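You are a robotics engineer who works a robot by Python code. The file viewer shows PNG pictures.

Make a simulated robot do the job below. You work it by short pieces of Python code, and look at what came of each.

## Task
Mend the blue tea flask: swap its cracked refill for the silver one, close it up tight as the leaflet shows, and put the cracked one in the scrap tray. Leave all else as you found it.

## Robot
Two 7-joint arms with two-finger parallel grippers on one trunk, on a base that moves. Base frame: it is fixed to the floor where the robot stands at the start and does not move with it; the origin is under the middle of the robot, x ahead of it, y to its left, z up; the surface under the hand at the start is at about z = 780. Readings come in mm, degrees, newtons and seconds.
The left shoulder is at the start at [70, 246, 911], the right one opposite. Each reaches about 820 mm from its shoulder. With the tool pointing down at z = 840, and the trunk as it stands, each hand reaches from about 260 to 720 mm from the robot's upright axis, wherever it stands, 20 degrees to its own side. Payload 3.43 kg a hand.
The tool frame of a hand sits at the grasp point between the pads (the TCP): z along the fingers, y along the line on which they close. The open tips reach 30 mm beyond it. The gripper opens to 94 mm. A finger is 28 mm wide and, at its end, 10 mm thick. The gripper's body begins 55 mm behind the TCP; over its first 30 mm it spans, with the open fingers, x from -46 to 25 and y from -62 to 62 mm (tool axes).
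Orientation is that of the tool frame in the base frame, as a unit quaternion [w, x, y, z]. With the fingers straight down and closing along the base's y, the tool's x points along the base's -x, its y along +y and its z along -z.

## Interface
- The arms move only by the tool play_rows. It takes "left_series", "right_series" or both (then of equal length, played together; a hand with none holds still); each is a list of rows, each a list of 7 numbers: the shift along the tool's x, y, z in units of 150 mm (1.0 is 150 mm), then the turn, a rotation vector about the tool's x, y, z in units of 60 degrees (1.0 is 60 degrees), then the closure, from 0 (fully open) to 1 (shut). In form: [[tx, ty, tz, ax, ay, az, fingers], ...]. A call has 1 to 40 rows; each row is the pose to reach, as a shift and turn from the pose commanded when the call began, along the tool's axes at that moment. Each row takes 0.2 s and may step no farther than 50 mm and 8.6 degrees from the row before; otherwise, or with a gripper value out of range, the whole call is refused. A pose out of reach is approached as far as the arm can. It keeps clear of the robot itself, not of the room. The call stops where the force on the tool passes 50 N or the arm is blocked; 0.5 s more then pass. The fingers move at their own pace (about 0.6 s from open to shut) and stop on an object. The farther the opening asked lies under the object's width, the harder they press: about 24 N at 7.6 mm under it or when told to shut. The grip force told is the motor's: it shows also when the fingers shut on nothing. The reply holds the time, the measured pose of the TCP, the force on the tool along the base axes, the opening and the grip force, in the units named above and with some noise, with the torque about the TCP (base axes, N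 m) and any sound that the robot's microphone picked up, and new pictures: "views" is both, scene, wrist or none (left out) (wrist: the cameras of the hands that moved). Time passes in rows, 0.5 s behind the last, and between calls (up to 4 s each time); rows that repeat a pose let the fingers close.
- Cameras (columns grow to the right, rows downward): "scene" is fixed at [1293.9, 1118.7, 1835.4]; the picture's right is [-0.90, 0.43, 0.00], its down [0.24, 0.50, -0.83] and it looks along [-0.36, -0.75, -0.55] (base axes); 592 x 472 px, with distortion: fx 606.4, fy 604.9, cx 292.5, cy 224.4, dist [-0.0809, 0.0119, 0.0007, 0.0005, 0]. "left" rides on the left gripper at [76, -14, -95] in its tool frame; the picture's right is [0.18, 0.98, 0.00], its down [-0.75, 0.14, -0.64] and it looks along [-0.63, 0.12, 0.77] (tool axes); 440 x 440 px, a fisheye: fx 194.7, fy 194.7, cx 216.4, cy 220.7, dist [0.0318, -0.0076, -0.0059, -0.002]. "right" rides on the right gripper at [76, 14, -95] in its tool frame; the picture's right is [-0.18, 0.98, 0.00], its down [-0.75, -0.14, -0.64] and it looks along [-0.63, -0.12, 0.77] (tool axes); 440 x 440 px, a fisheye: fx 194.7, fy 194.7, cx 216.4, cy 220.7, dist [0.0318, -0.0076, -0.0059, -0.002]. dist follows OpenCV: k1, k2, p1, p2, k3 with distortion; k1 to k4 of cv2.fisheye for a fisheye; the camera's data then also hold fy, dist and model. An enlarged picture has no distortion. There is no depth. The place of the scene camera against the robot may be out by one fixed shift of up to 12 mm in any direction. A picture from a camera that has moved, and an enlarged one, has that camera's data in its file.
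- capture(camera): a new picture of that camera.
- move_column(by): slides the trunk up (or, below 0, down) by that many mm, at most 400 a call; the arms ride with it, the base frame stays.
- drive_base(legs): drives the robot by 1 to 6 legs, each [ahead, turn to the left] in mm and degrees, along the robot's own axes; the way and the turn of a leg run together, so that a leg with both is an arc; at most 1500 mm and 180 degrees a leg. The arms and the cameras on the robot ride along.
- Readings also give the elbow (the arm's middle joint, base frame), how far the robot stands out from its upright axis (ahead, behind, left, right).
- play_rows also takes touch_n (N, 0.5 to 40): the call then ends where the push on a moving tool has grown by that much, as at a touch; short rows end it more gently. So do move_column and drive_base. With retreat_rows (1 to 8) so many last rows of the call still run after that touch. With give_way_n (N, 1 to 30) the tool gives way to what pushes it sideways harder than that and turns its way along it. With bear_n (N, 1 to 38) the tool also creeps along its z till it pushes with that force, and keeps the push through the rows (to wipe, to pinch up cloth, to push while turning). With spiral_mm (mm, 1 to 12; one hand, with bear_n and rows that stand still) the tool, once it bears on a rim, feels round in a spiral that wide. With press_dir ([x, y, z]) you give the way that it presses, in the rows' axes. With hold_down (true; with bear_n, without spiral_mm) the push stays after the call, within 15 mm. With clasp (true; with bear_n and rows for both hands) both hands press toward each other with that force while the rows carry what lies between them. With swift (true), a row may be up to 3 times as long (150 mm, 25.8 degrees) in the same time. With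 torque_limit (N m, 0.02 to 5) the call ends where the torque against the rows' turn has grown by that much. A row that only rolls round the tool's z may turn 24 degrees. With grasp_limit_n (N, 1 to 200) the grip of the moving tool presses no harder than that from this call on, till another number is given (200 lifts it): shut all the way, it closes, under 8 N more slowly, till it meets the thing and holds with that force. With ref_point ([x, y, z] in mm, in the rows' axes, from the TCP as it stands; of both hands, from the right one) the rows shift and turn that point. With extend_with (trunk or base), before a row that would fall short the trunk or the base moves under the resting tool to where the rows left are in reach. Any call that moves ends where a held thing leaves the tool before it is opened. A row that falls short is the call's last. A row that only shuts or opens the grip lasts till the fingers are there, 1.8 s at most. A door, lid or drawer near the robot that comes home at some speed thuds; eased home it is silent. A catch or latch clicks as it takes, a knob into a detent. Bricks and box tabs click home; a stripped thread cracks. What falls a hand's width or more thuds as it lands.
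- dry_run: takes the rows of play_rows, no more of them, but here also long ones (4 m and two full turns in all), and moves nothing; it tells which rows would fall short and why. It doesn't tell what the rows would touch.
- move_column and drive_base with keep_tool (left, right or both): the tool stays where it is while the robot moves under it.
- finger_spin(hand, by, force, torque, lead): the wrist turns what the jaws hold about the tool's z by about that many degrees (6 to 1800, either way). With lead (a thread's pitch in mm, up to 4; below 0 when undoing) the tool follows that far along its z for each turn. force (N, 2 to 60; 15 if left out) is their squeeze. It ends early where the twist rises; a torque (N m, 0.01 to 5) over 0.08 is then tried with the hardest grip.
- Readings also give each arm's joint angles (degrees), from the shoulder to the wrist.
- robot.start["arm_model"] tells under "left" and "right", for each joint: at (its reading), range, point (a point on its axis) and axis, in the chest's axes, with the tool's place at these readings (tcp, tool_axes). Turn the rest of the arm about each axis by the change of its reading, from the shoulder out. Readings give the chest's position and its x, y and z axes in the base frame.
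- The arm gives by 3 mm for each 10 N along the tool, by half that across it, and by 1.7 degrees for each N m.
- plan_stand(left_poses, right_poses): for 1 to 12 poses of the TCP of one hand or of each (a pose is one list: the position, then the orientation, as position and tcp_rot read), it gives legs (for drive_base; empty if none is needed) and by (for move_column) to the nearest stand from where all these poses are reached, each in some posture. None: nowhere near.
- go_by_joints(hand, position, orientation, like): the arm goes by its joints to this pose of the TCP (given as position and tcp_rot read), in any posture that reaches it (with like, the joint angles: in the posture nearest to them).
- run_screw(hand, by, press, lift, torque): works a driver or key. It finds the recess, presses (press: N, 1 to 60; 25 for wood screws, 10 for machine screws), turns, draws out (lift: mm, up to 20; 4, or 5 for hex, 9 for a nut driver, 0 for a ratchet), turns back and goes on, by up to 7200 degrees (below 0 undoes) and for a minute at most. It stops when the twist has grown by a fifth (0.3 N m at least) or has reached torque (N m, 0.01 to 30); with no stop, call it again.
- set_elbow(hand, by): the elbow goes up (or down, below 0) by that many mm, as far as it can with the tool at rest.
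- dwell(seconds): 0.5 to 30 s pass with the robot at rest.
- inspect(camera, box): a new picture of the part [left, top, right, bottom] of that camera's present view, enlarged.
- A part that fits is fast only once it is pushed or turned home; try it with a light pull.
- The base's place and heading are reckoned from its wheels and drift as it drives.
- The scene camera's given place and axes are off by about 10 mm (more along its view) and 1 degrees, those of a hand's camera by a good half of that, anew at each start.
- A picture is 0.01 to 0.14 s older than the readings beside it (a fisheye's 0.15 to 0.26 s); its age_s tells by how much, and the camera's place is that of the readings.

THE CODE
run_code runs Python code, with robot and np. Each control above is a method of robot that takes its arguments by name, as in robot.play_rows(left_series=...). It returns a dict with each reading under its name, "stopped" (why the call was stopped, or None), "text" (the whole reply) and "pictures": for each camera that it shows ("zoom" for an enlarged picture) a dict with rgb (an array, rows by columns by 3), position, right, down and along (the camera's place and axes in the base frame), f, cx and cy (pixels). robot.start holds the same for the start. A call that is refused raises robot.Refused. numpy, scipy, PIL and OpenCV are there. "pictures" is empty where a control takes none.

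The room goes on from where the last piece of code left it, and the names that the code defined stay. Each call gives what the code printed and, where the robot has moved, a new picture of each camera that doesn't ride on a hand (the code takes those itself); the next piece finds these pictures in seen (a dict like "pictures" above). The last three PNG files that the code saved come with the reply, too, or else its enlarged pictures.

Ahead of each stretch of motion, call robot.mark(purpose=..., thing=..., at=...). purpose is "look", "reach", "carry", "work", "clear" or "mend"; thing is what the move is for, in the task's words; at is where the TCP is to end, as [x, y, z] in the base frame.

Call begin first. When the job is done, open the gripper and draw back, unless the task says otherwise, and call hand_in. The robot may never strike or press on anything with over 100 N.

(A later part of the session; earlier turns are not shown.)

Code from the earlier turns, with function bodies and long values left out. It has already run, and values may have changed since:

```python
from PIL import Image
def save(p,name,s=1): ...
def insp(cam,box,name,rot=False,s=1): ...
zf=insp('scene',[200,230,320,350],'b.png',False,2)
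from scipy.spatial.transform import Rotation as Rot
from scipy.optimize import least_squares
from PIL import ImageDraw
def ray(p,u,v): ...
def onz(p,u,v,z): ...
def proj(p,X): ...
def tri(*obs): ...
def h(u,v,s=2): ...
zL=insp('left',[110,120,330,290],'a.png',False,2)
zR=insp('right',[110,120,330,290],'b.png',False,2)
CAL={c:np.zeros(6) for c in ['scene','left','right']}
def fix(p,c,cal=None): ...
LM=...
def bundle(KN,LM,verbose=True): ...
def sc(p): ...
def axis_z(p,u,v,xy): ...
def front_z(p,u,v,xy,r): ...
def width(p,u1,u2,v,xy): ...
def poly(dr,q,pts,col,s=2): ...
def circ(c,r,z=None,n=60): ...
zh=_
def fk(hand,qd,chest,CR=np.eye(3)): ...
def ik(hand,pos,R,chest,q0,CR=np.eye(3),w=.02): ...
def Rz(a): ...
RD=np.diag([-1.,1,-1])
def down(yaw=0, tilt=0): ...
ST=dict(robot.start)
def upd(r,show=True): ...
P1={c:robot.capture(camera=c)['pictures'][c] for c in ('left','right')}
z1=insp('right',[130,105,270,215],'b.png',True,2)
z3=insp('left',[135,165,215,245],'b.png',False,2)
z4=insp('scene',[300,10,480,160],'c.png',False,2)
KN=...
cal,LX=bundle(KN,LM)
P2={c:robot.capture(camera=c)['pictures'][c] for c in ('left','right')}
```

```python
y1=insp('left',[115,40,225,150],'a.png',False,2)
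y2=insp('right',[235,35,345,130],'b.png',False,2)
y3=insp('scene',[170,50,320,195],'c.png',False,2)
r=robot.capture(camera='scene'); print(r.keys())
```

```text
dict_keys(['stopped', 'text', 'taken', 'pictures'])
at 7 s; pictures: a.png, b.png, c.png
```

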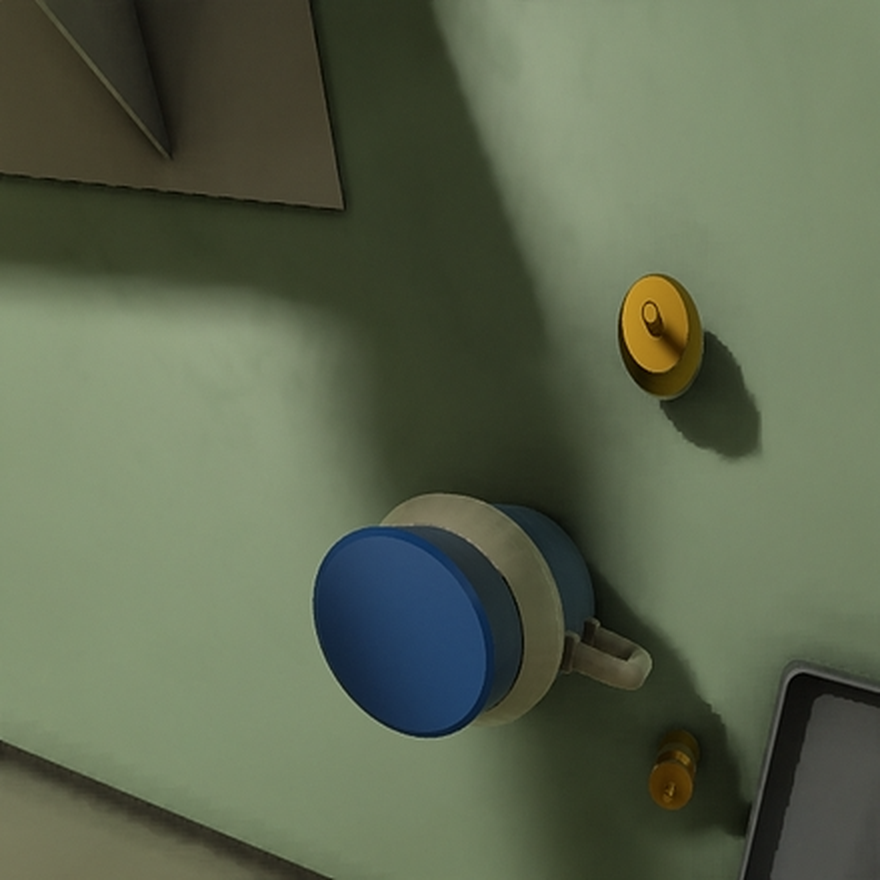

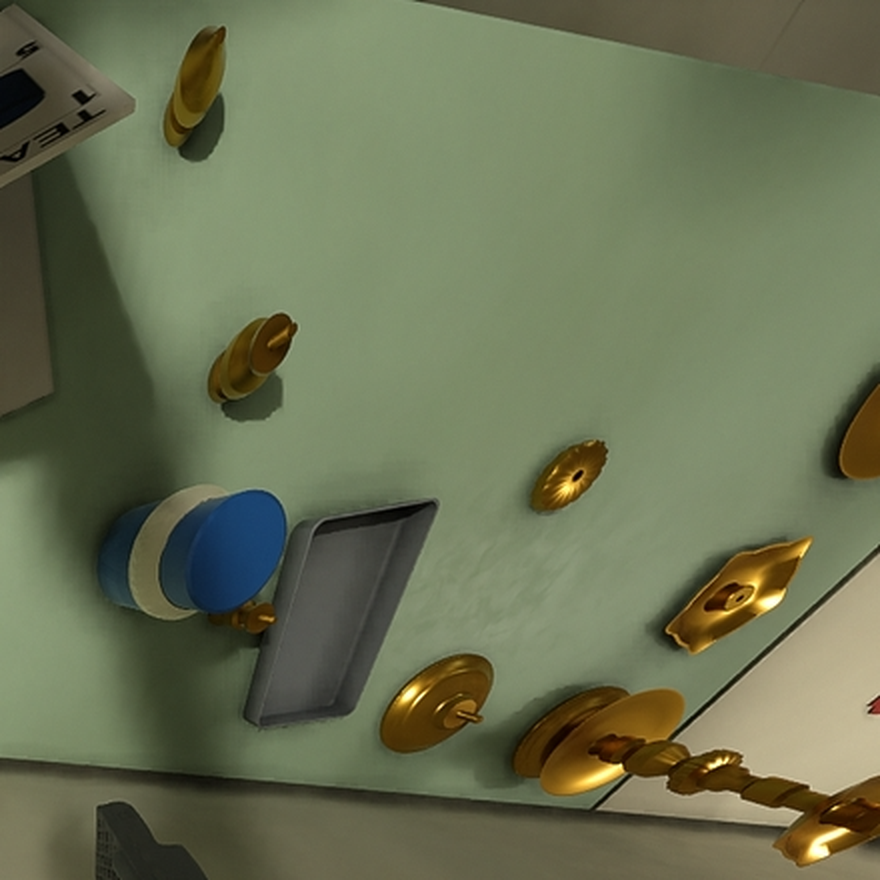

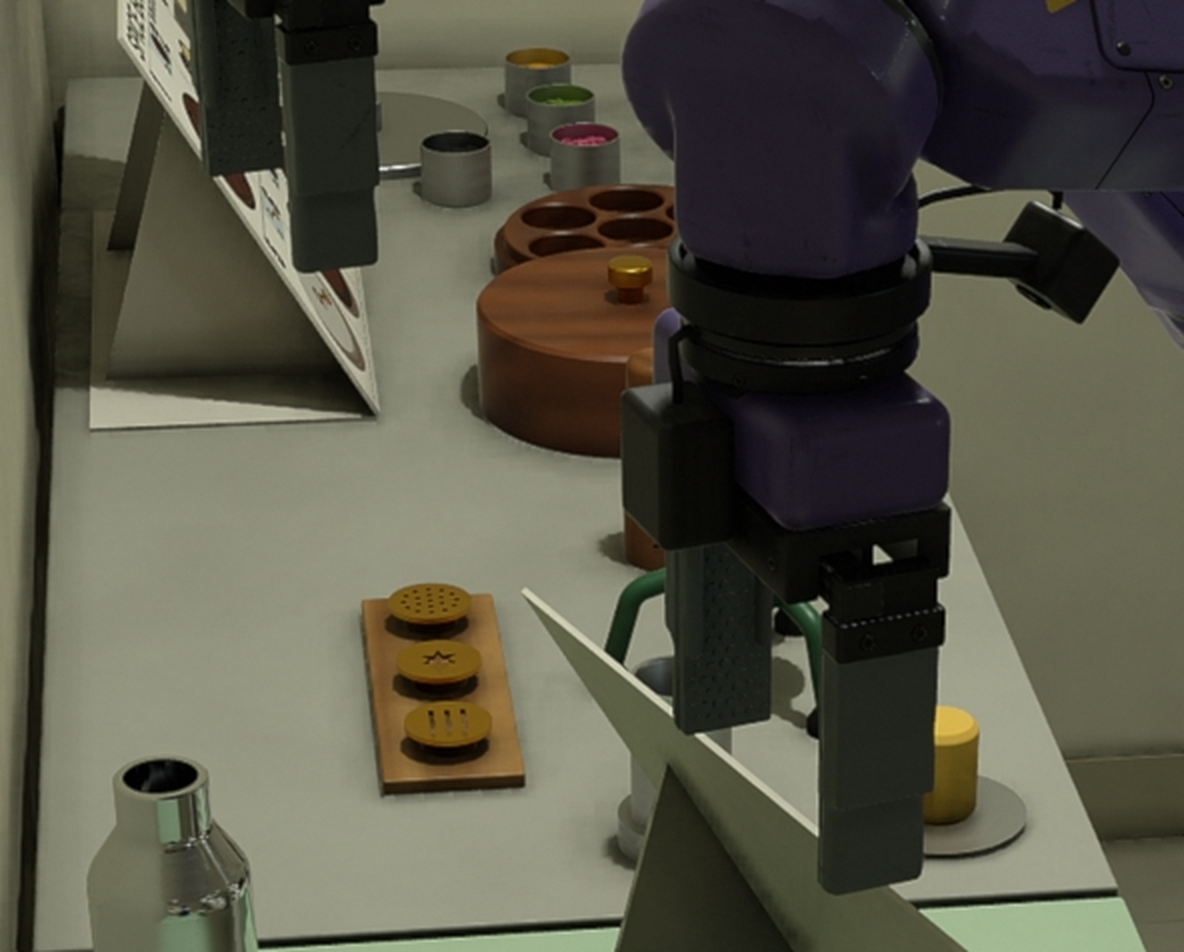

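```python
def qR_(q): return Rot.from_quat([q[1],q[2],q[3],q[0]]).as_matrix()
def pose(hand): return np.array(ST[hand+'_position'],float),qR_(ST[hand+'_tcp_rot'])
OLD=set(id(k[1]) for k in KN)|set(id(o[1]) for n in LM for o in LM[n])
nOld=len(KN)
pl,Rl=pose('left'); pr,Rr=pose('right')
KN+=[('scene',y3,h(688,733),pl+Rl@[-14,-47,30]),('scene',y3,h(769,719),pl+Rl@[14,-47,30]),('scene',y3,h(819,879),pl+Rl@[-14,47,30]),
('scene',y3,h(214,175),pr+Rr@[-14,-47,30]),('scene',y3,h(282,167),pr+Rr@[14,-47,30])]
LM['A']+=[('left',y1,h(650,313)),('right',y2,h(294,326))]
LM['C']+=[('left',y1,h(668,797)),('right',y2,h(274,618))]
LM['lb']+=[('left',y1,h(343,208)),('right',y2,h(52,393))]
LM['dish']+=[('right',y2,h(577,475))]; LM['B']+=[('right',y2,h(223,29))]
LM['cup']=[('scene',zf,h(549,126)),('left',y1,h(401,636)),('right',y2,h(238,553))]
def bundle(KN,LM,verbose=True):
    names=list(LM); X0=[tri(*[(fix(p,c),*uv) for c,p,uv in LM[n]])[0] for n in names]
    def unpack(x): return {'scene':x[0:6],'left':x[6:12],'right':x[12:18]},x[18:21],x[21:].reshape(-1,3)
    def res(x):
        cal,od,Xs=unpack(x); r=[]; Ro=Rz(od[2]); to=np.r_[od[:2],0]
        r+=list(cal['scene']/np.array([.8,.8,.8,10,10,15]))+list(od/np.array([4,4,.4]))
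        for c in ('left','right'): r+=list(cal[c]/np.array([.5,.5,.5,4,4,5]))
        for c,p,uv,X in KN:
            X=np.array(X,float); d=np.linalg.norm(X-p['position']); sg=np.hypot(.7,.9*p['f']/d)
            if c=='scene' and id(p) in OLD: X=Ro@X+to
            r+=list((proj(fix(p,c,cal),X)[0]-uv)/sg)
        for n,X in zip(names,Xs):
            for c,p,uv in LM[n]:
                d=np.linalg.norm(X-p['position']); sg=np.hypot(.7,(.3 if c=='scene' else 1.2)*p['f']/d)
                Y=Ro.T@(X-to) if (c!='scene' and id(p) in OLD) else X
                r+=list((proj(fix(p,c,cal),Y)[0]-uv)/sg)
        return np.array(r)
    s=least_squares(res,np.r_[CAL['scene'],CAL['left'],CAL['right'],0,0,0,np.ravel(X0)],loss='soft_l1')
    cal,od,Xs=unpack(s.x)
    if verbose:
        print({k:np.round(v,2).tolist() for k,v in cal.items()},np.round(od,2).tolist()); print(dict(zip(names,Xs))); print(np.abs(res(s.x)).max(),res(s.x).std())
    return cal,dict(zip(names,Xs))
cal,LX=bundle(KN,LM); CAL.update(cal)
F=LX['cup'][:2].copy()
def handle_pts(F,ang,ro=84,zt=899,zb=814,rc=15,off=0):
    u=np.array([np.cos(np.radians(ang)),np.sin(np.radians(ang))]); v=np.array([-u[1],u[0]])
    pr=[(46,zt)]+[(ro-rc+rc*np.sin(a),zt-rc+rc*np.cos(a)) for a in np.linspace(0,np.pi/2,6)]+[(ro-rc+rc*np.cos(a),zb+rc-rc*np.sin(a)) for a in np.linspace(0,np.pi/2,6)]+[(46,zb)]
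    return np.array([np.r_[F+a*u+off*v,z] for a,z in pr])
def over(p,c,curves,name,s=2,gain=1.):
    im=Image.fromarray(np.clip(np.asarray(p['rgb'])*gain,0,255).astype(np.uint8)); im=im.resize((im.width*s,im.height*s),Image.LANCZOS); dr=ImageDraw.Draw(im)
    for i,cv in enumerate(curves): poly(dr,fix(p,c),cv,['red','yellow','cyan','magenta','white','lime'][i%6],s)
    im.save(name)
zt_=LX['cup'][2]
cv=[circ(F,34,zt_),circ(F,37,zt_-59),circ(F,48.5,zt_-111),circ(F,45.6,778),handle_pts(F,80)]
over(y1,'left',cv,'a.png'); over(z3,'left',cv,'b.png'); over(zf,'scene',cv,'c.png')
```

```text
{'scene': [0.41, 1.04, -1.25, 3.3, 7.69, 11.46], 'left': [-0.05, 0.03, 0.56, 1.22, 1.28, -4.0], 'right': [0.03, 0.01, 0.23, 2.03, 0.09, -1.37]} [-5.2, 6.03, -0.04]
{'A': array([727.8, 145.2, 889.2]), 'B': array([579.7,  81.9, 848. ]), 'dish': array([876.3, 524.9, 795.7]), 'lc': array([515.3, -45.9, 783.8]), 'lb': array([704.2, -28.8, 777.6]), 'lt': array([ 663.6,  -31. , 1042.5]), 'lt2': array([ 708.5, -446.3, 1043.2]), 'tc': array([ 355.2, -488.1,  779.7]), 'C': array([930.6, 175.3, 902.1]), 'cup': array([ 855.7,   63.8, 1022.1])}
3.7436248702643016 0.7474074506011831
at 7 s; pictures: a.png, b.png, c.png
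```

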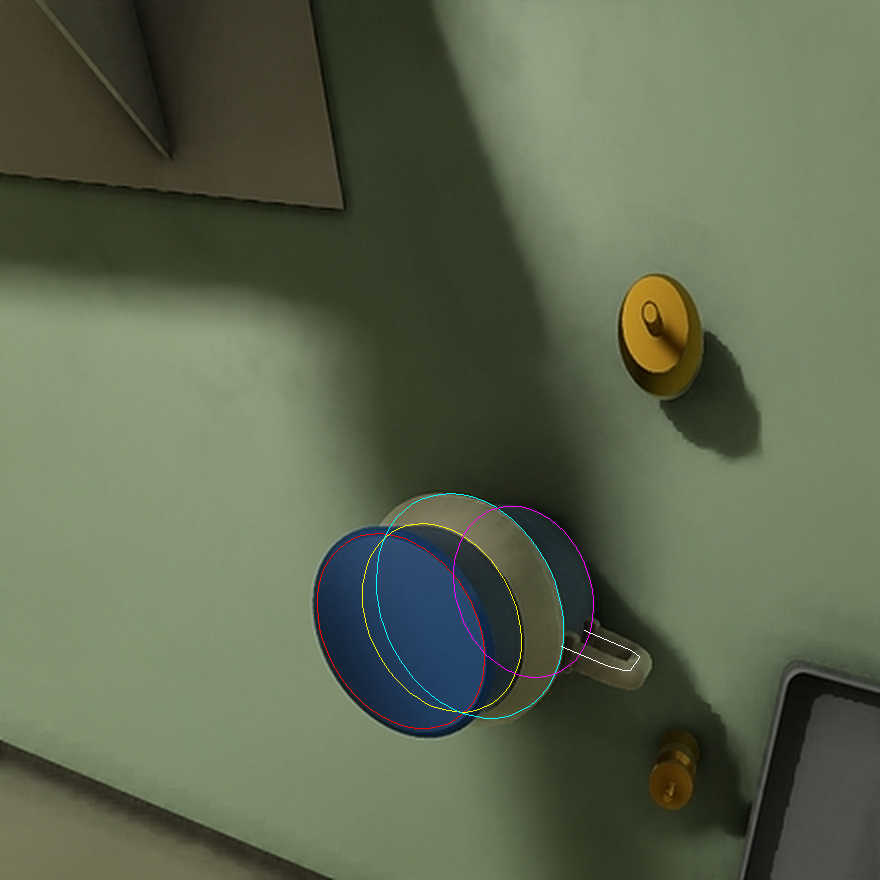

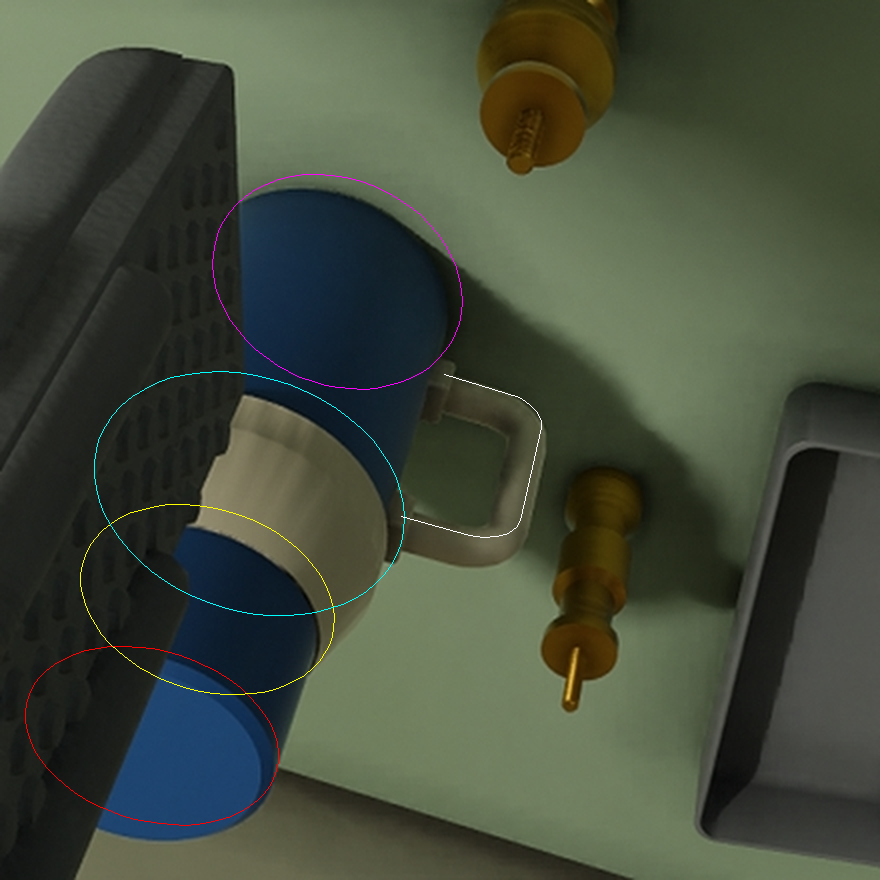

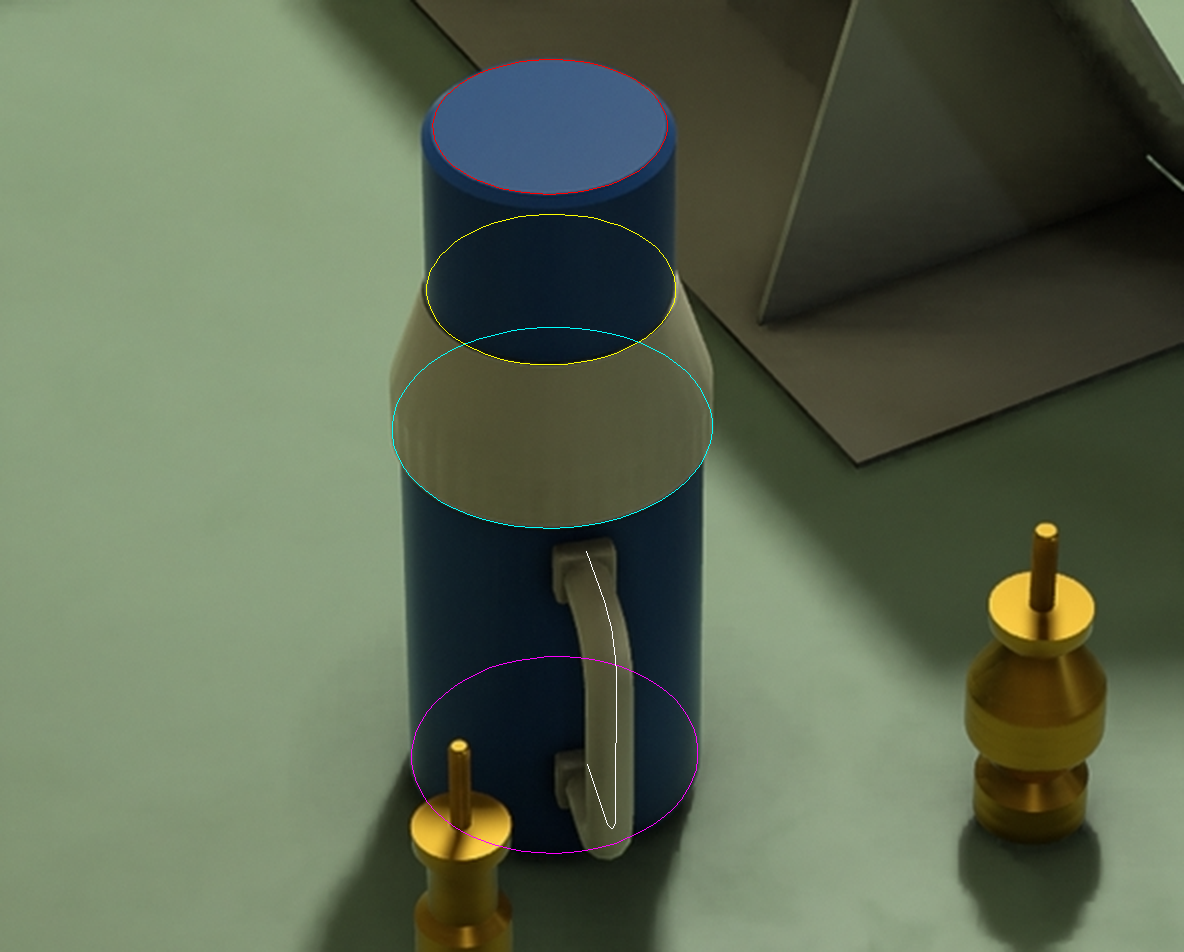

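```python
from scipy.spatial.transform import Slerp
from scipy.ndimage import gaussian_filter1d
GR={'left':0.,'right':0.}
def cl(w): return float(np.clip(1-w/94.,0,1))
def dense(hand,wps,blend=12):
    p0,R0=pose(hand); ps=[p0]; Rs=[R0]; gs=[GR[hand]]
    for p,R,g in wps:
        ps.append(ps[-1] if p is None else np.array(p,float)); Rs.append(Rs[-1] if R is None else R); gs.append(gs[-1] if g is None else g)
    L=[0]
    for i in range(1,len(ps)):
        L.append(L[-1]+max(np.linalg.norm(ps[i]-ps[i-1]),5.5*np.degrees(Rot.from_matrix(Rs[i-1].T@Rs[i]).magnitude()),1.))
    s=np.linspace(0,L[-1],max(int(L[-1]),20)+1)
    pp=np.array([np.interp(s,L,np.array(ps)[:,k]) for k in range(3)]).T
    rv=(Rot.from_matrix(R0).inv()*Slerp(L,Rot.from_matrix(Rs))(np.clip(s,0,L[-1]))).as_rotvec()
    A=np.c_[(pp-p0)@R0/150,np.degrees(rv)/60]
    if len(wps)>1 and blend:
        m=min(len(A)-1,int(4*blend)); B=np.r_[2*A[0]-A[m:0:-1],A,2*A[-1]-A[-2:-m-2:-1]]
        A=gaussian_filter1d(B,blend,axis=0,mode='nearest')[m:m+len(A)]
    return s,np.c_[A,np.interp(s,L,gs)]
def prof(n,ramp=3):
    v=np.minimum(1,np.minimum(np.arange(1,n+1),np.arange(n,0,-1))/float(ramp)); return np.cumsum(v)/v.sum()
def nrows(L,step):
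    n=1
    while np.diff(np.r_[0,prof(n)]).max()*L>step and n<40: n+=1
    return n
def mk(left=None,right=None,step=42,blend=12,n=None):
    D={hd:dense(hd,w,blend) for hd,w in (('left',left),('right',right)) if w}
    n=n or max(nrows(s[-1],step) for s,_ in D.values())
    return {hd+'_series':np.array([np.interp(prof(n)*s[-1],s,A[:,k]) for k in range(7)]).T.tolist() for hd,(s,A) in D.items()}
def brief(r,hands=('left','right')):
    skip=('trunk','robot x','stands','chest')+tuple(x for x in ('left','right') if x not in hands)
    print(' | '.join(l for l in r['text'].split('\n') if not l.startswith(skip)))
def play(ser,hands=None,**kw):
    r=upd(robot.play_rows(**ser,**kw),False)
    for k in ser: GR[k[:-7]]=ser[k][-1][6]
    brief(r,hands or [k[:-7] for k in ser]); return r
def go(left=None,right=None,step=42,blend=12,n=None,hands=None,**kw): return play(mk(left,right,step,blend,n),hands,**kw)
def grip(hand,g,**kw): return play({hand+'_series':[[0,0,0,0,0,0,g]]},**kw)
F=np.array([856.5,64.]); HA=78.5; U=np.array([np.cos(np.radians(HA)),np.sin(np.radians(HA))])
RH=down(HA-180,60); PH=np.r_[F+89*U,897]; PH0=PH-70*RH[:,2]
ser=mk(left=[(PH0+[0,25,60],RH,cl(40)),(PH0,RH,None)],right=[((F[0],F[1]-15,1130),down(0),0),((F[0],F[1],1075),down(0),0)])
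print(len(ser['left_series'])); print(robot.dry_run(**ser)['text'])
```

```text
19
every row is in reach
at 7 s; pictures: scene
```

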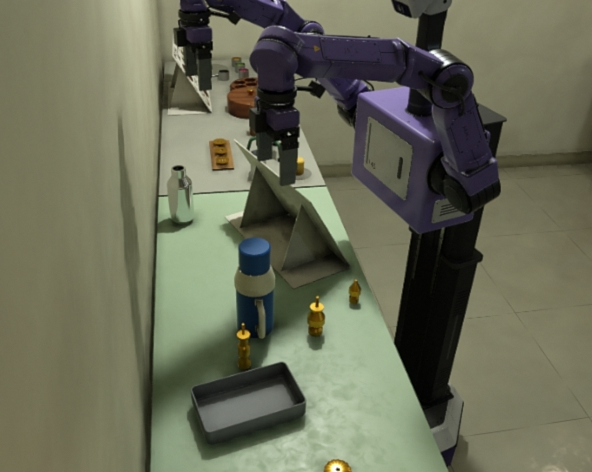

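```python
robot.mark(purpose='reach',thing='blue tea flask: handle and cup',at=[float(F[0]),float(F[1]),1075])
r=play(ser)
def cap(c): return robot.capture(camera=c)['pictures'][c]
cv=[circ(F,34,1022),circ(F,37,963),circ(F,48.5,911),circ(F,45.6,778),handle_pts(F,HA,85,897,813)]
w1=insp('left',[110,80,330,290],'a.png'); over(w1,'left',cv,'a.png',gain=1.5)
w2=insp('right',[120,100,320,280],'b.png'); over(w2,'right',cv,'b.png',gain=1.5)
print([cap('right')['position'] for _ in range(3)])
```

```text
t: 11.2 | left_position: [887.4, 210.4, 931.0] | left_tcp_rot: [0.318, 0.671, 0.546, -0.388] | left_contact_force: [0.2, 0.3, -0.1] | left_ft_torque: [-0.03, 0.01, -0.02] | left_opening: 40.7 | left_grasp_force: 0.1 | left_joint angles: [101.6, 43.6, 41.8, 72.3, 24.6, -81.5, -95.2] | left_elbow: [643.9, 433.8, 1204.8] | right_position: [856.7, 63.5, 1074.3] | right_tcp_rot: [0.0, -0.001, 1.0, -0.002] | right_contact_force: [0.4, -0.3, -0.1] | right_ft_torque: [-0.02, -0.02, -0.01] | right_opening: 94.1 | right_grasp_force: 0.0 | right_joint angles: [136.0, -14.0, 39.4, 70.6, 3.5, -80.4, 68.1] | right_elbow: [625.0, -157.2, 1362.5] | left joints allow a turn about the tool's z of: [90.0, -280.0] | right joints allow a turn about the tool's z of: [10.0, -310.0]
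[array([ 778.9,   77.5, 1167.8]), array([ 778.9,   77.5, 1167.8]), array([ 778.9,   77.5, 1167.8])]
at 11 s; pictures: scene, a.png, b.png
```

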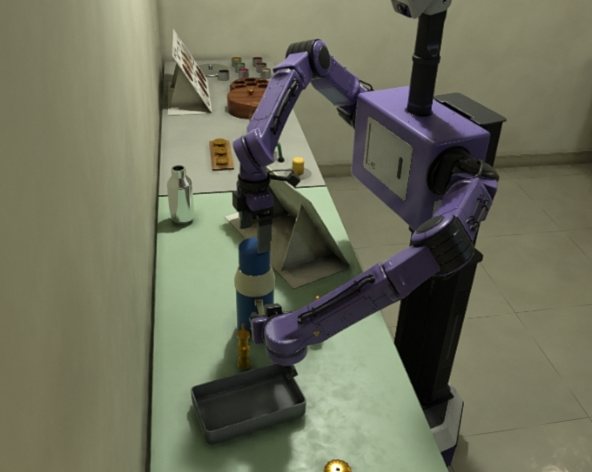

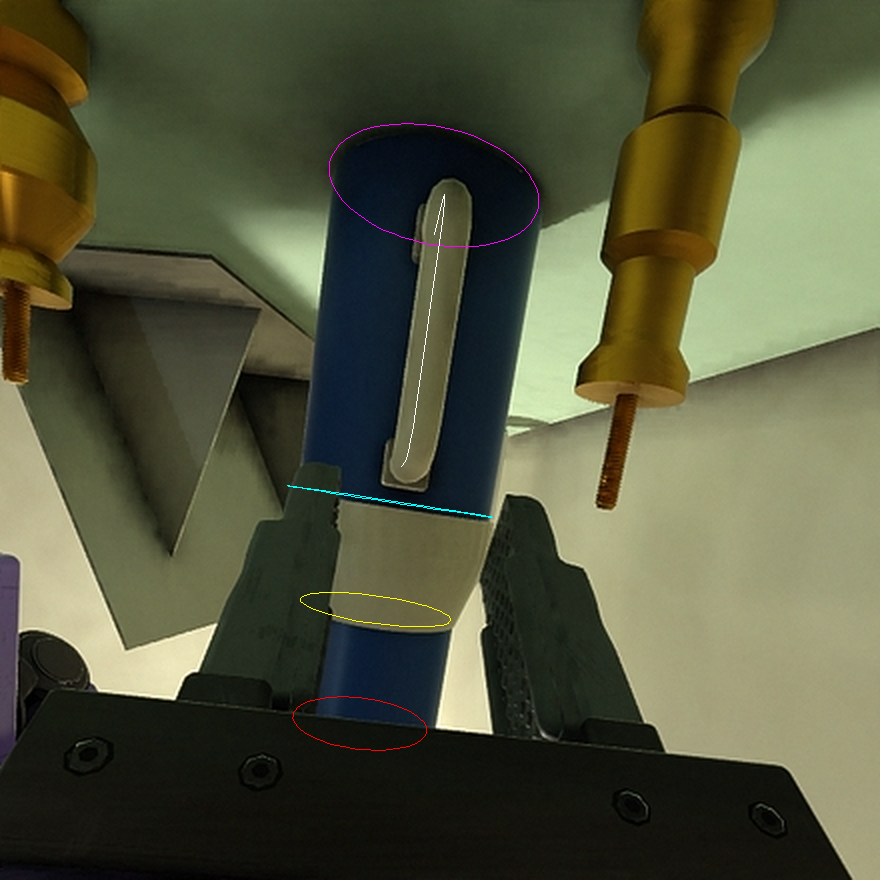

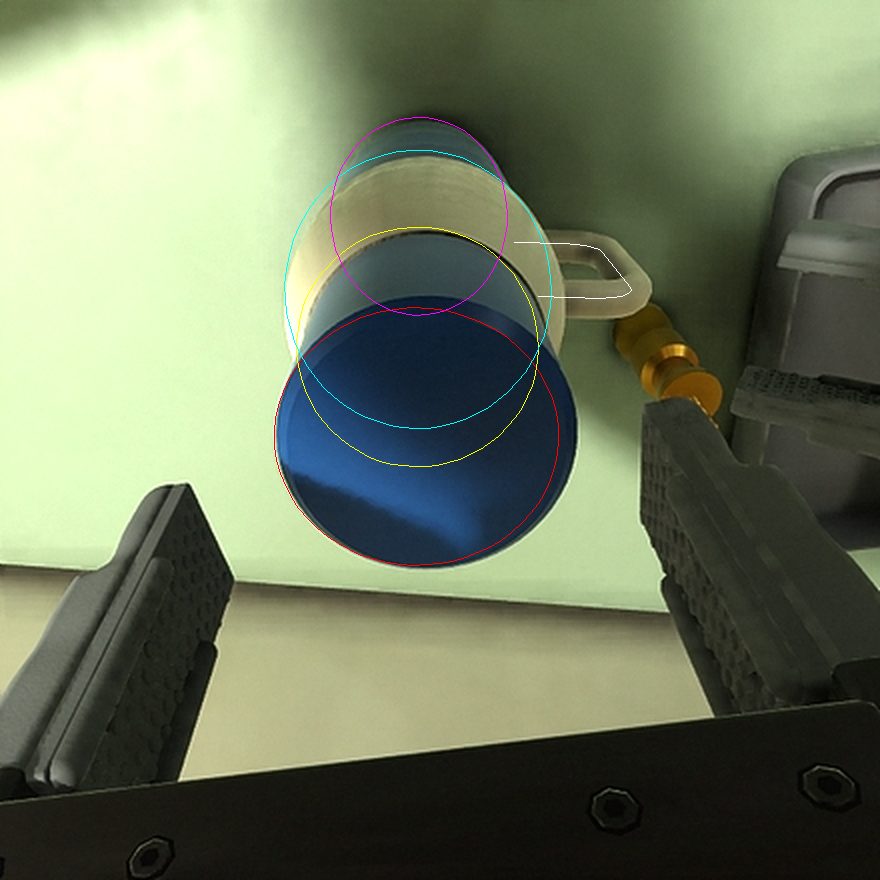

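```python
F=np.array([857.6,66.]); PH=np.r_[F+89*U+[.5,0],897]
robot.mark(purpose='reach',thing='blue tea flask: handle and cup',at=PH.tolist())
r=go(left=[(PH,RH,cl(34))],right=[((F[0],F[1],1006),down(0),0)],step=22)
r=grip('left',1.,hands=['left','right'])
cv=[circ(F,34,1022),circ(F,37,963),circ(F,48.5,911),circ(F,45.6,778),handle_pts(F,HA,85,897,813)]
w1=insp('left',[110,80,330,290],'a.png'); over(w1,'left',cv,'a.png',gain=1.5)
w2=insp('right',[110,100,330,290],'b.png'); over(w2,'right',cv,'b.png',gain=1.5)
w3=insp('scene',[200,230,320,350],'c.png'); over(w3,'scene',cv,'c.png',gain=1.5)
```

```text
t: 13.0 | left_position: [875.9, 154.5, 899.1] | left_tcp_rot: [0.313, 0.672, 0.549, -0.387] | left_contact_force: [0.1, -0.5, -0.1] | left_ft_torque: [-0.02, 0.03, -0.04] | left_opening: 34.6 | left_grasp_force: 0.0 | left_joint angles: [98.3, 38.8, 42.6, 75.9, 22.8, -70.8, -99.5] | left_elbow: [659.6, 414.0, 1195.4] | right_position: [855.7, 66.5, 1007.5] | right_tcp_rot: [0.001, -0.001, 1.0, 0.002] | right_contact_force: [-0.1, 0.7, 0.7] | right_ft_torque: [0.03, 0.0, -0.02] | right_opening: 94.1 | right_grasp_force: 0.1 | right_joint angles: [129.0, -14.1, 39.3, 73.0, -5.4, -71.2, 68.2] | right_elbow: [642.2, -154.7, 1338.7] | left joints allow a turn about the tool's z of: [100.0, -290.0] | right joints allow a turn about the tool's z of: [20.0, -300.0]
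t: 13.5 | left_position: [875.5, 153.0, 898.2] | left_tcp_rot: [0.314, 0.671, 0.549, -0.387] | left_contact_force: [0.1, -0.1, -0.2] | left_mean force: [0.61, 0.18, 0.03] | left_ft_torque: [0.0, -0.02, 0.06] | left_opening: 13.7 | left_grasp_force: 23.9 | left_joint angles: [98.3, 38.8, 42.7, 76.0, 22.8, -70.6, -99.6] | left_elbow: [659.6, 414.0, 1195.4] | right_position: [855.9, 66.5, 1007.6] | right_tcp_rot: [0.001, -0.001, 1.0, 0.003] | right_contact_force: [-0.4, -0.2, -1.0] | right_mean force: [0.22, 0.05, 0.53] | right_ft_torque: [0.01, -0.01, 0.01] | right_opening: 94.1 | right_grasp_force: 0.1 | right_joint angles: [129.1, -14.2, 39.3, 73.0, -5.4, -71.2, 68.2] | right_elbow: [646.6, -155.9, 1337.6] | left joints allow a turn about the tool's z of: [100.0, -290.0]
at 14 s; pictures: scene, a.png, b.png, c.png
```

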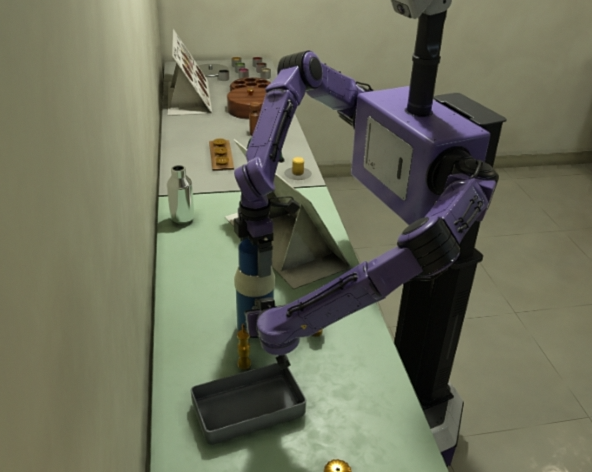

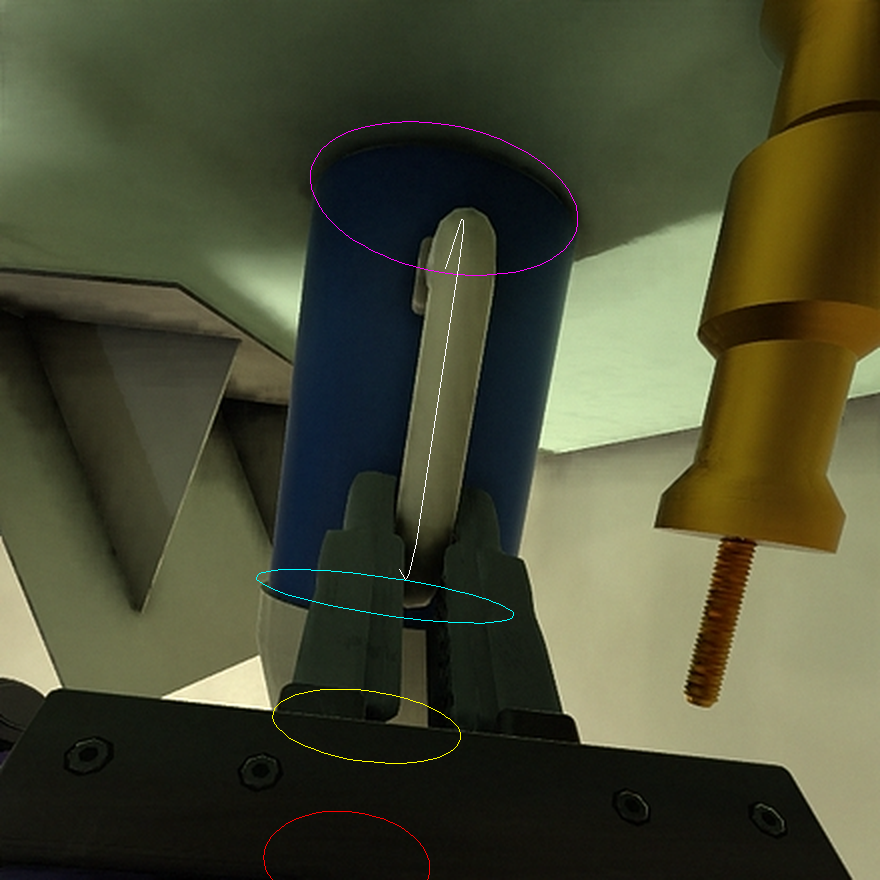

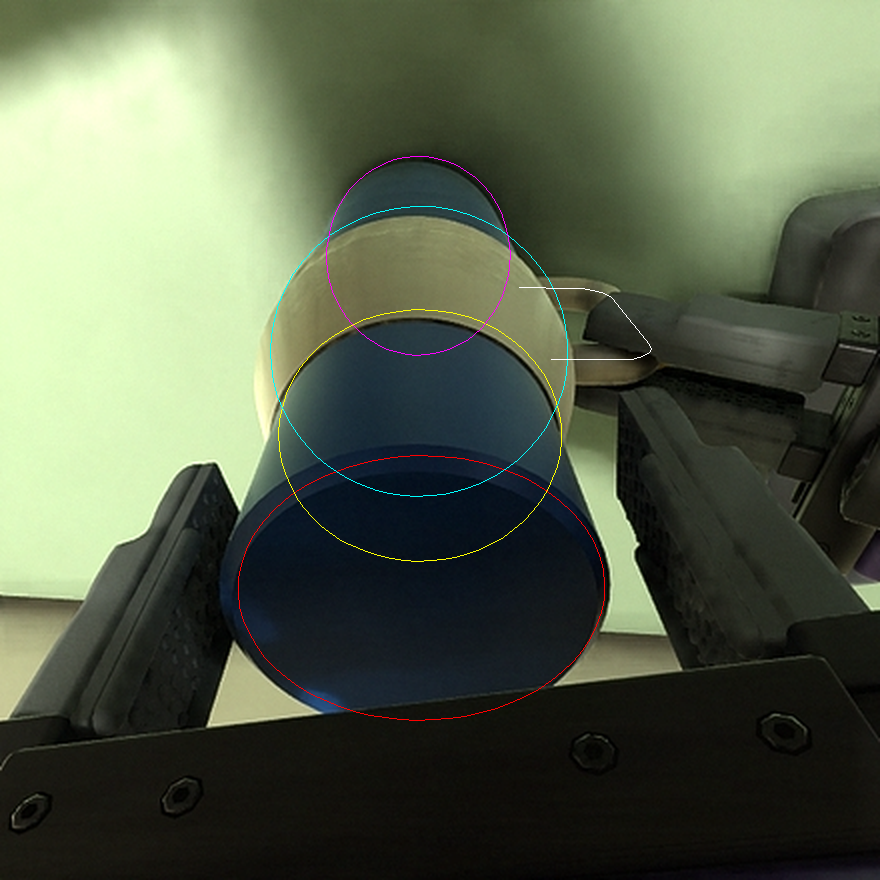

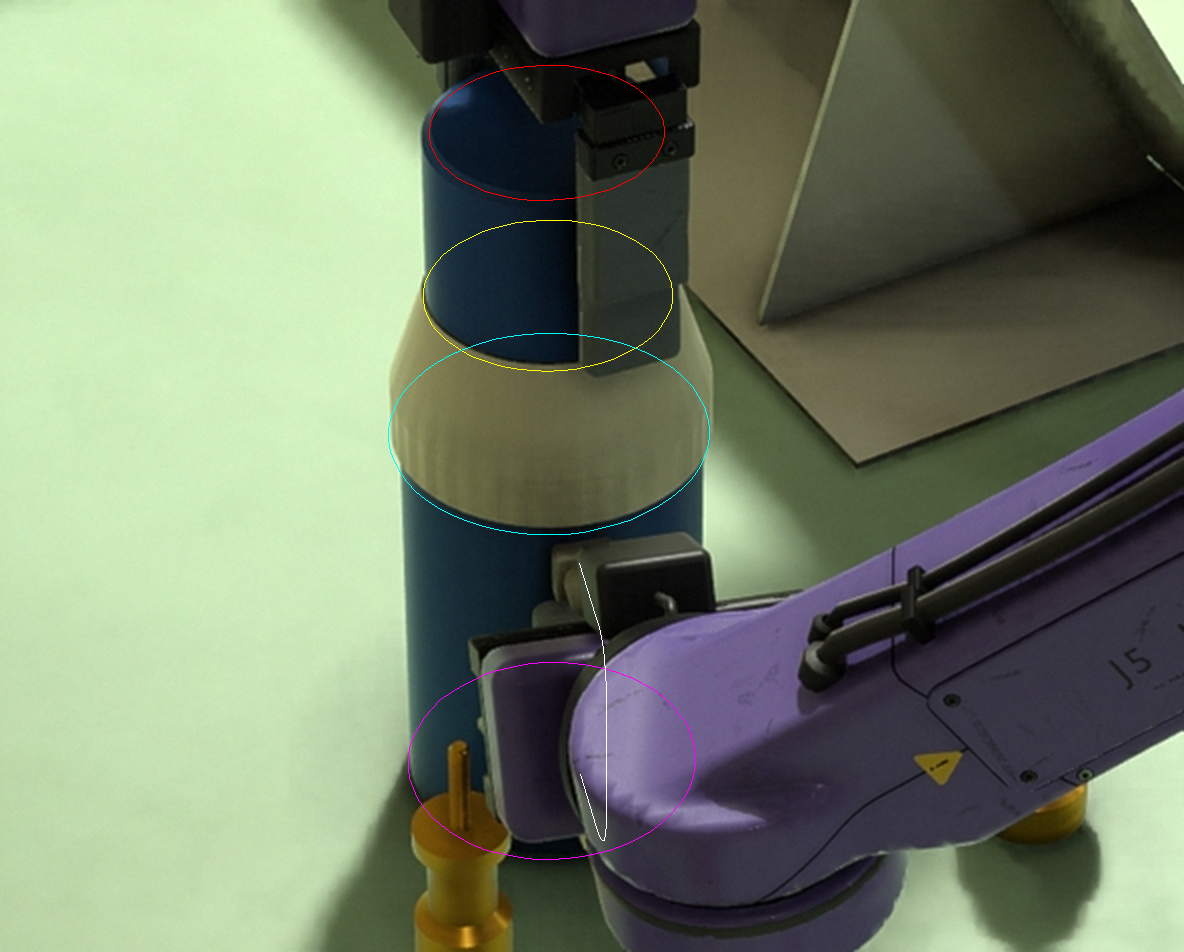

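```python
TC={}
for c,z,tp in (('left',zL,[526,210,1051.1]),('right',zR,[552.2,-168.9,1100.2])):
    q=fix(z,c); TC[c]=dict(position=RD.T@(q['position']-tp),right=RD.T@q['right'],down=RD.T@q['down'],along=RD.T@q['along'])
    print(c,TC[c]['position'])
def tcam(p,c,ps=None):
    # camera from the tool pose ps (None: in tool frame)
    q=dict(p); q.update(TC[c])
    if ps is not None:
        q['position']=ps[0]+ps[1]@q['position']
        for k in ('right','down','along'): q[k]=ps[1]@q[k]
    return q
from scipy.ndimage import map_coordinates, gaussian_filter
def edges(q,c,r,arcs,rng=3.,n=None,sign=0):
    # radial edge search round a level circle; returns pixel points
    img=gaussian_filter(np.sqrt(np.asarray(q['rgb']).astype(float)+4),(.7,.7,0)); out=[]
    ds=np.linspace(-rng,rng,61)
    for a0,a1 in arcs:
        for a in np.radians(np.arange(a0,a1,3)):
            X=np.c_[c[0]+(r+ds)*np.cos(a),c[1]+(r+ds)*np.sin(a),np.full(len(ds),c[2])]
            uv=proj(q,X)
            if uv.min()<1 or uv[:,0].max()>img.shape[1]-2 or uv[:,1].max()>img.shape[0]-2: continue
            v=np.array([map_coordinates(img[...,k],[uv[:,1],uv[:,0]],order=3,prefilter=False) for k in range(3)])
            g=np.gradient(v,axis=1); g=np.linalg.norm(g,axis=0) if not sign else sign*g.sum(0)
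            i=g.argmax()
            if 1<i<59: out.append(uv[i])
    return np.array(out)
def fitc(q,uv,c,r,free='xyz'):
    O=np.array([ray(q,*a)[1] for a in uv]); o=q['position']; idx=['xyzr'.index(k) for k in free]; x0=np.r_[c,r].astype(float)
    def res(y):
        x=x0.copy(); x[idx]=y; X=o+O*((x[2]-o[2])/O[:,2])[:,None]
        return (np.linalg.norm(X[:,:2]-x[:2],axis=1)-x[3])*(c[2]-o[2])/(x[2]-o[2])
    s=least_squares(res,x0[idx],loss='cauchy',f_scale=.3); x=x0.copy(); x[idx]=s.x
    return x,round(float(np.median(np.abs(s.fun))),2)
def show(q,curves,name,pts=None,s=2,gain=1.3):
    im=Image.fromarray(np.clip(np.asarray(q['rgb'])*gain,0,255).astype(np.uint8)); im=im.resize((im.width*s,im.height*s),Image.LANCZOS); dr=ImageDraw.Draw(im)
    for i,cv in enumerate(curves): poly(dr,q,cv,['red','yellow','cyan','magenta','white','lime'][i%6],s)
    if pts is not None:
        for u,v in (np.array(pts)+.5)*s-.5: dr.ellipse([u-1,v-1,u+1,v+1],fill='lime')
    im.save(name)
q=tcam(w2,'right')
e1=edges(q,(-3,0,42),37,[(-60,45)],3); print(fitc(q,e1,(-3,0,42),37,'xy'),fitc(q,e1,(-3,0,42),37,'xyz'))
e2=edges(q,(-3,0,-14),37,[(-130,110)],2); print(fitc(q,e2,(-3,0,-14),37,'xy'),fitc(q,e2,(-3,0,-14),37,'xyz'))
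show(q,[circ((0,0,42),37),circ((0,0,-14),37)],'a.png',np.r_[e1,e2],gain=2)
print(fk('right',ST['right_joint angles'],np.array(ST['chest position']),np.array(ST['chest axes']).T)[0],ST['chest position'],ST['chest axes'])
```

```text
left [ 78.5 -13.6 -98.5]
right [ 77.5  14.7 -94.2]
(array([-2.3, -1.9, 42. , 37. ]), 0.07) (array([-1.6, -1.5, 39.5, 37. ]), 0.03)
(array([ -2.7,  -0.8, -14. ,  37. ]), 0.29) (array([ -3.6,  -1.5, -12.4,  37. ]), 0.07)
[ 855.5   66.7 1006.8] [347.2, 4.1, 1180.8] [[1.0, -0.0057, -0.0003], [0.0057, 1.0, -0.0003], [0.0003, 0.0003, 1.0]]
at 14 s; pictures: a.png
```

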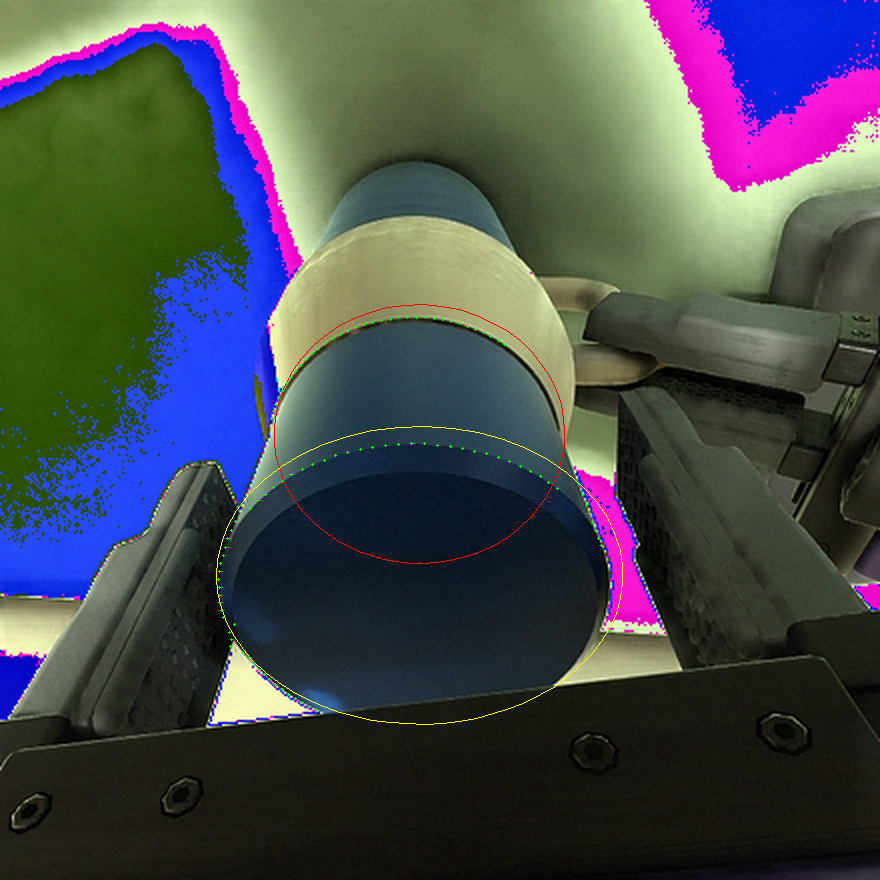

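```python
def show(q,curves,name,pts=None,s=2,gain=1.3):
    im=Image.fromarray(np.clip(np.asarray(q['rgb']).astype(float)*gain,0,255).astype(np.uint8)); im=im.resize((im.width*s,im.height*s),Image.LANCZOS); dr=ImageDraw.Draw(im)
    for i,cv in enumerate(curves): poly(dr,q,cv,['red','yellow','cyan','magenta','white','lime'][i%6],s)
    if pts is not None:
        for u,v in (np.array(pts)+.5)*s-.5: dr.ellipse([u-1,v-1,u+1,v+1],fill='lime')
    im.save(name)
def rel(hand,rows,**kw):
    return play({hand+'_series':[[a[0]/150,a[1]/150,a[2]/150,a[3]/60,a[4]/60,a[5]/60,a[6]] for a in rows]},**kw)
B=['left','right']
robot.mark(purpose='work',thing='cup of the flask',at=[858,65,1030])
r=rel('right',[[-2,-1,0,0,0,0,cl(78)],[-2,-1,0,0,0,0,cl(60)],[-2,-1,0,0,0,0,cl(60)]],hands=B)
CUP_ON=pose('right')
r=rel('right',[[0,0,-z,0,0,0,cl(60)] for z in (2,5,9,14,19,24)],touch_n=25,hands=B)
w2=insp('right',[110,100,330,290],'b.png',s=2)
w3=insp('scene',[200,210,320,330],'c.png',s=2)
```

```text
t: 14.4 | left_position: [875.7, 153.4, 898.2] | left_tcp_rot: [0.313, 0.67, 0.551, -0.386] | left_contact_force: [1.8, 1.2, 0.5] | left_mean force: [1.85, 1.29, 0.59] | left_ft_torque: [0.07, 0.08, 0.13] | left_opening: 13.8 | left_grasp_force: 23.5 | left_joint angles: [98.3, 38.8, 42.6, 76.0, 22.8, -70.5, -99.5] | left_elbow: [659.6, 414.0, 1195.4] | right_position: [857.3, 64.1, 1006.8] | right_tcp_rot: [0.001, -0.002, 1.0, 0.002] | right_contact_force: [-2.3, -1.4, 1.0] | right_mean force: [-1.97, -1.3, 0.84] | right_ft_torque: [0.01, 0.0, 0.07] | right_opening: 74.7 | right_grasp_force: 24.0 | right_joint angles: [128.9, -14.1, 39.2, 72.6, -5.3, -71.4, 67.9] | right_elbow: [643.9, -157.1, 1339.3] | right joints allow a turn about the tool's z of: [20.0, -300.0]
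t: 16.1 | left_position: [875.2, 152.8, 898.2] | left_tcp_rot: [0.311, 0.673, 0.549, -0.386] | left_contact_force: [-0.1, -0.5, 1.3] | left_ft_torque: [0.13, 0.01, 0.01] | left_opening: 13.8 | left_grasp_force: 24.1 | left_joint angles: [98.4, 38.8, 42.6, 76.1, 22.7, -70.4, -99.6] | left_elbow: [658.0, 416.0, 1194.3] | right_position: [860.5, 64.9, 1030.7] | right_tcp_rot: [0.001, -0.001, 1.0, 0.003] | right_contact_force: [-0.6, 0.0, 0.4] | right_ft_torque: [0.0, 0.0, -0.01] | right_opening: 74.8 | right_grasp_force: 24.5 | right_joint angles: [130.8, -13.4, 40.0, 71.7, -3.3, -74.8, 68.5] | right_elbow: [640.2, -159.1, 1342.1] | right joints allow a turn about the tool's z of: [20.0, -300.0] | heard: pop
at 16 s; pictures: scene, b.png, c.png
```

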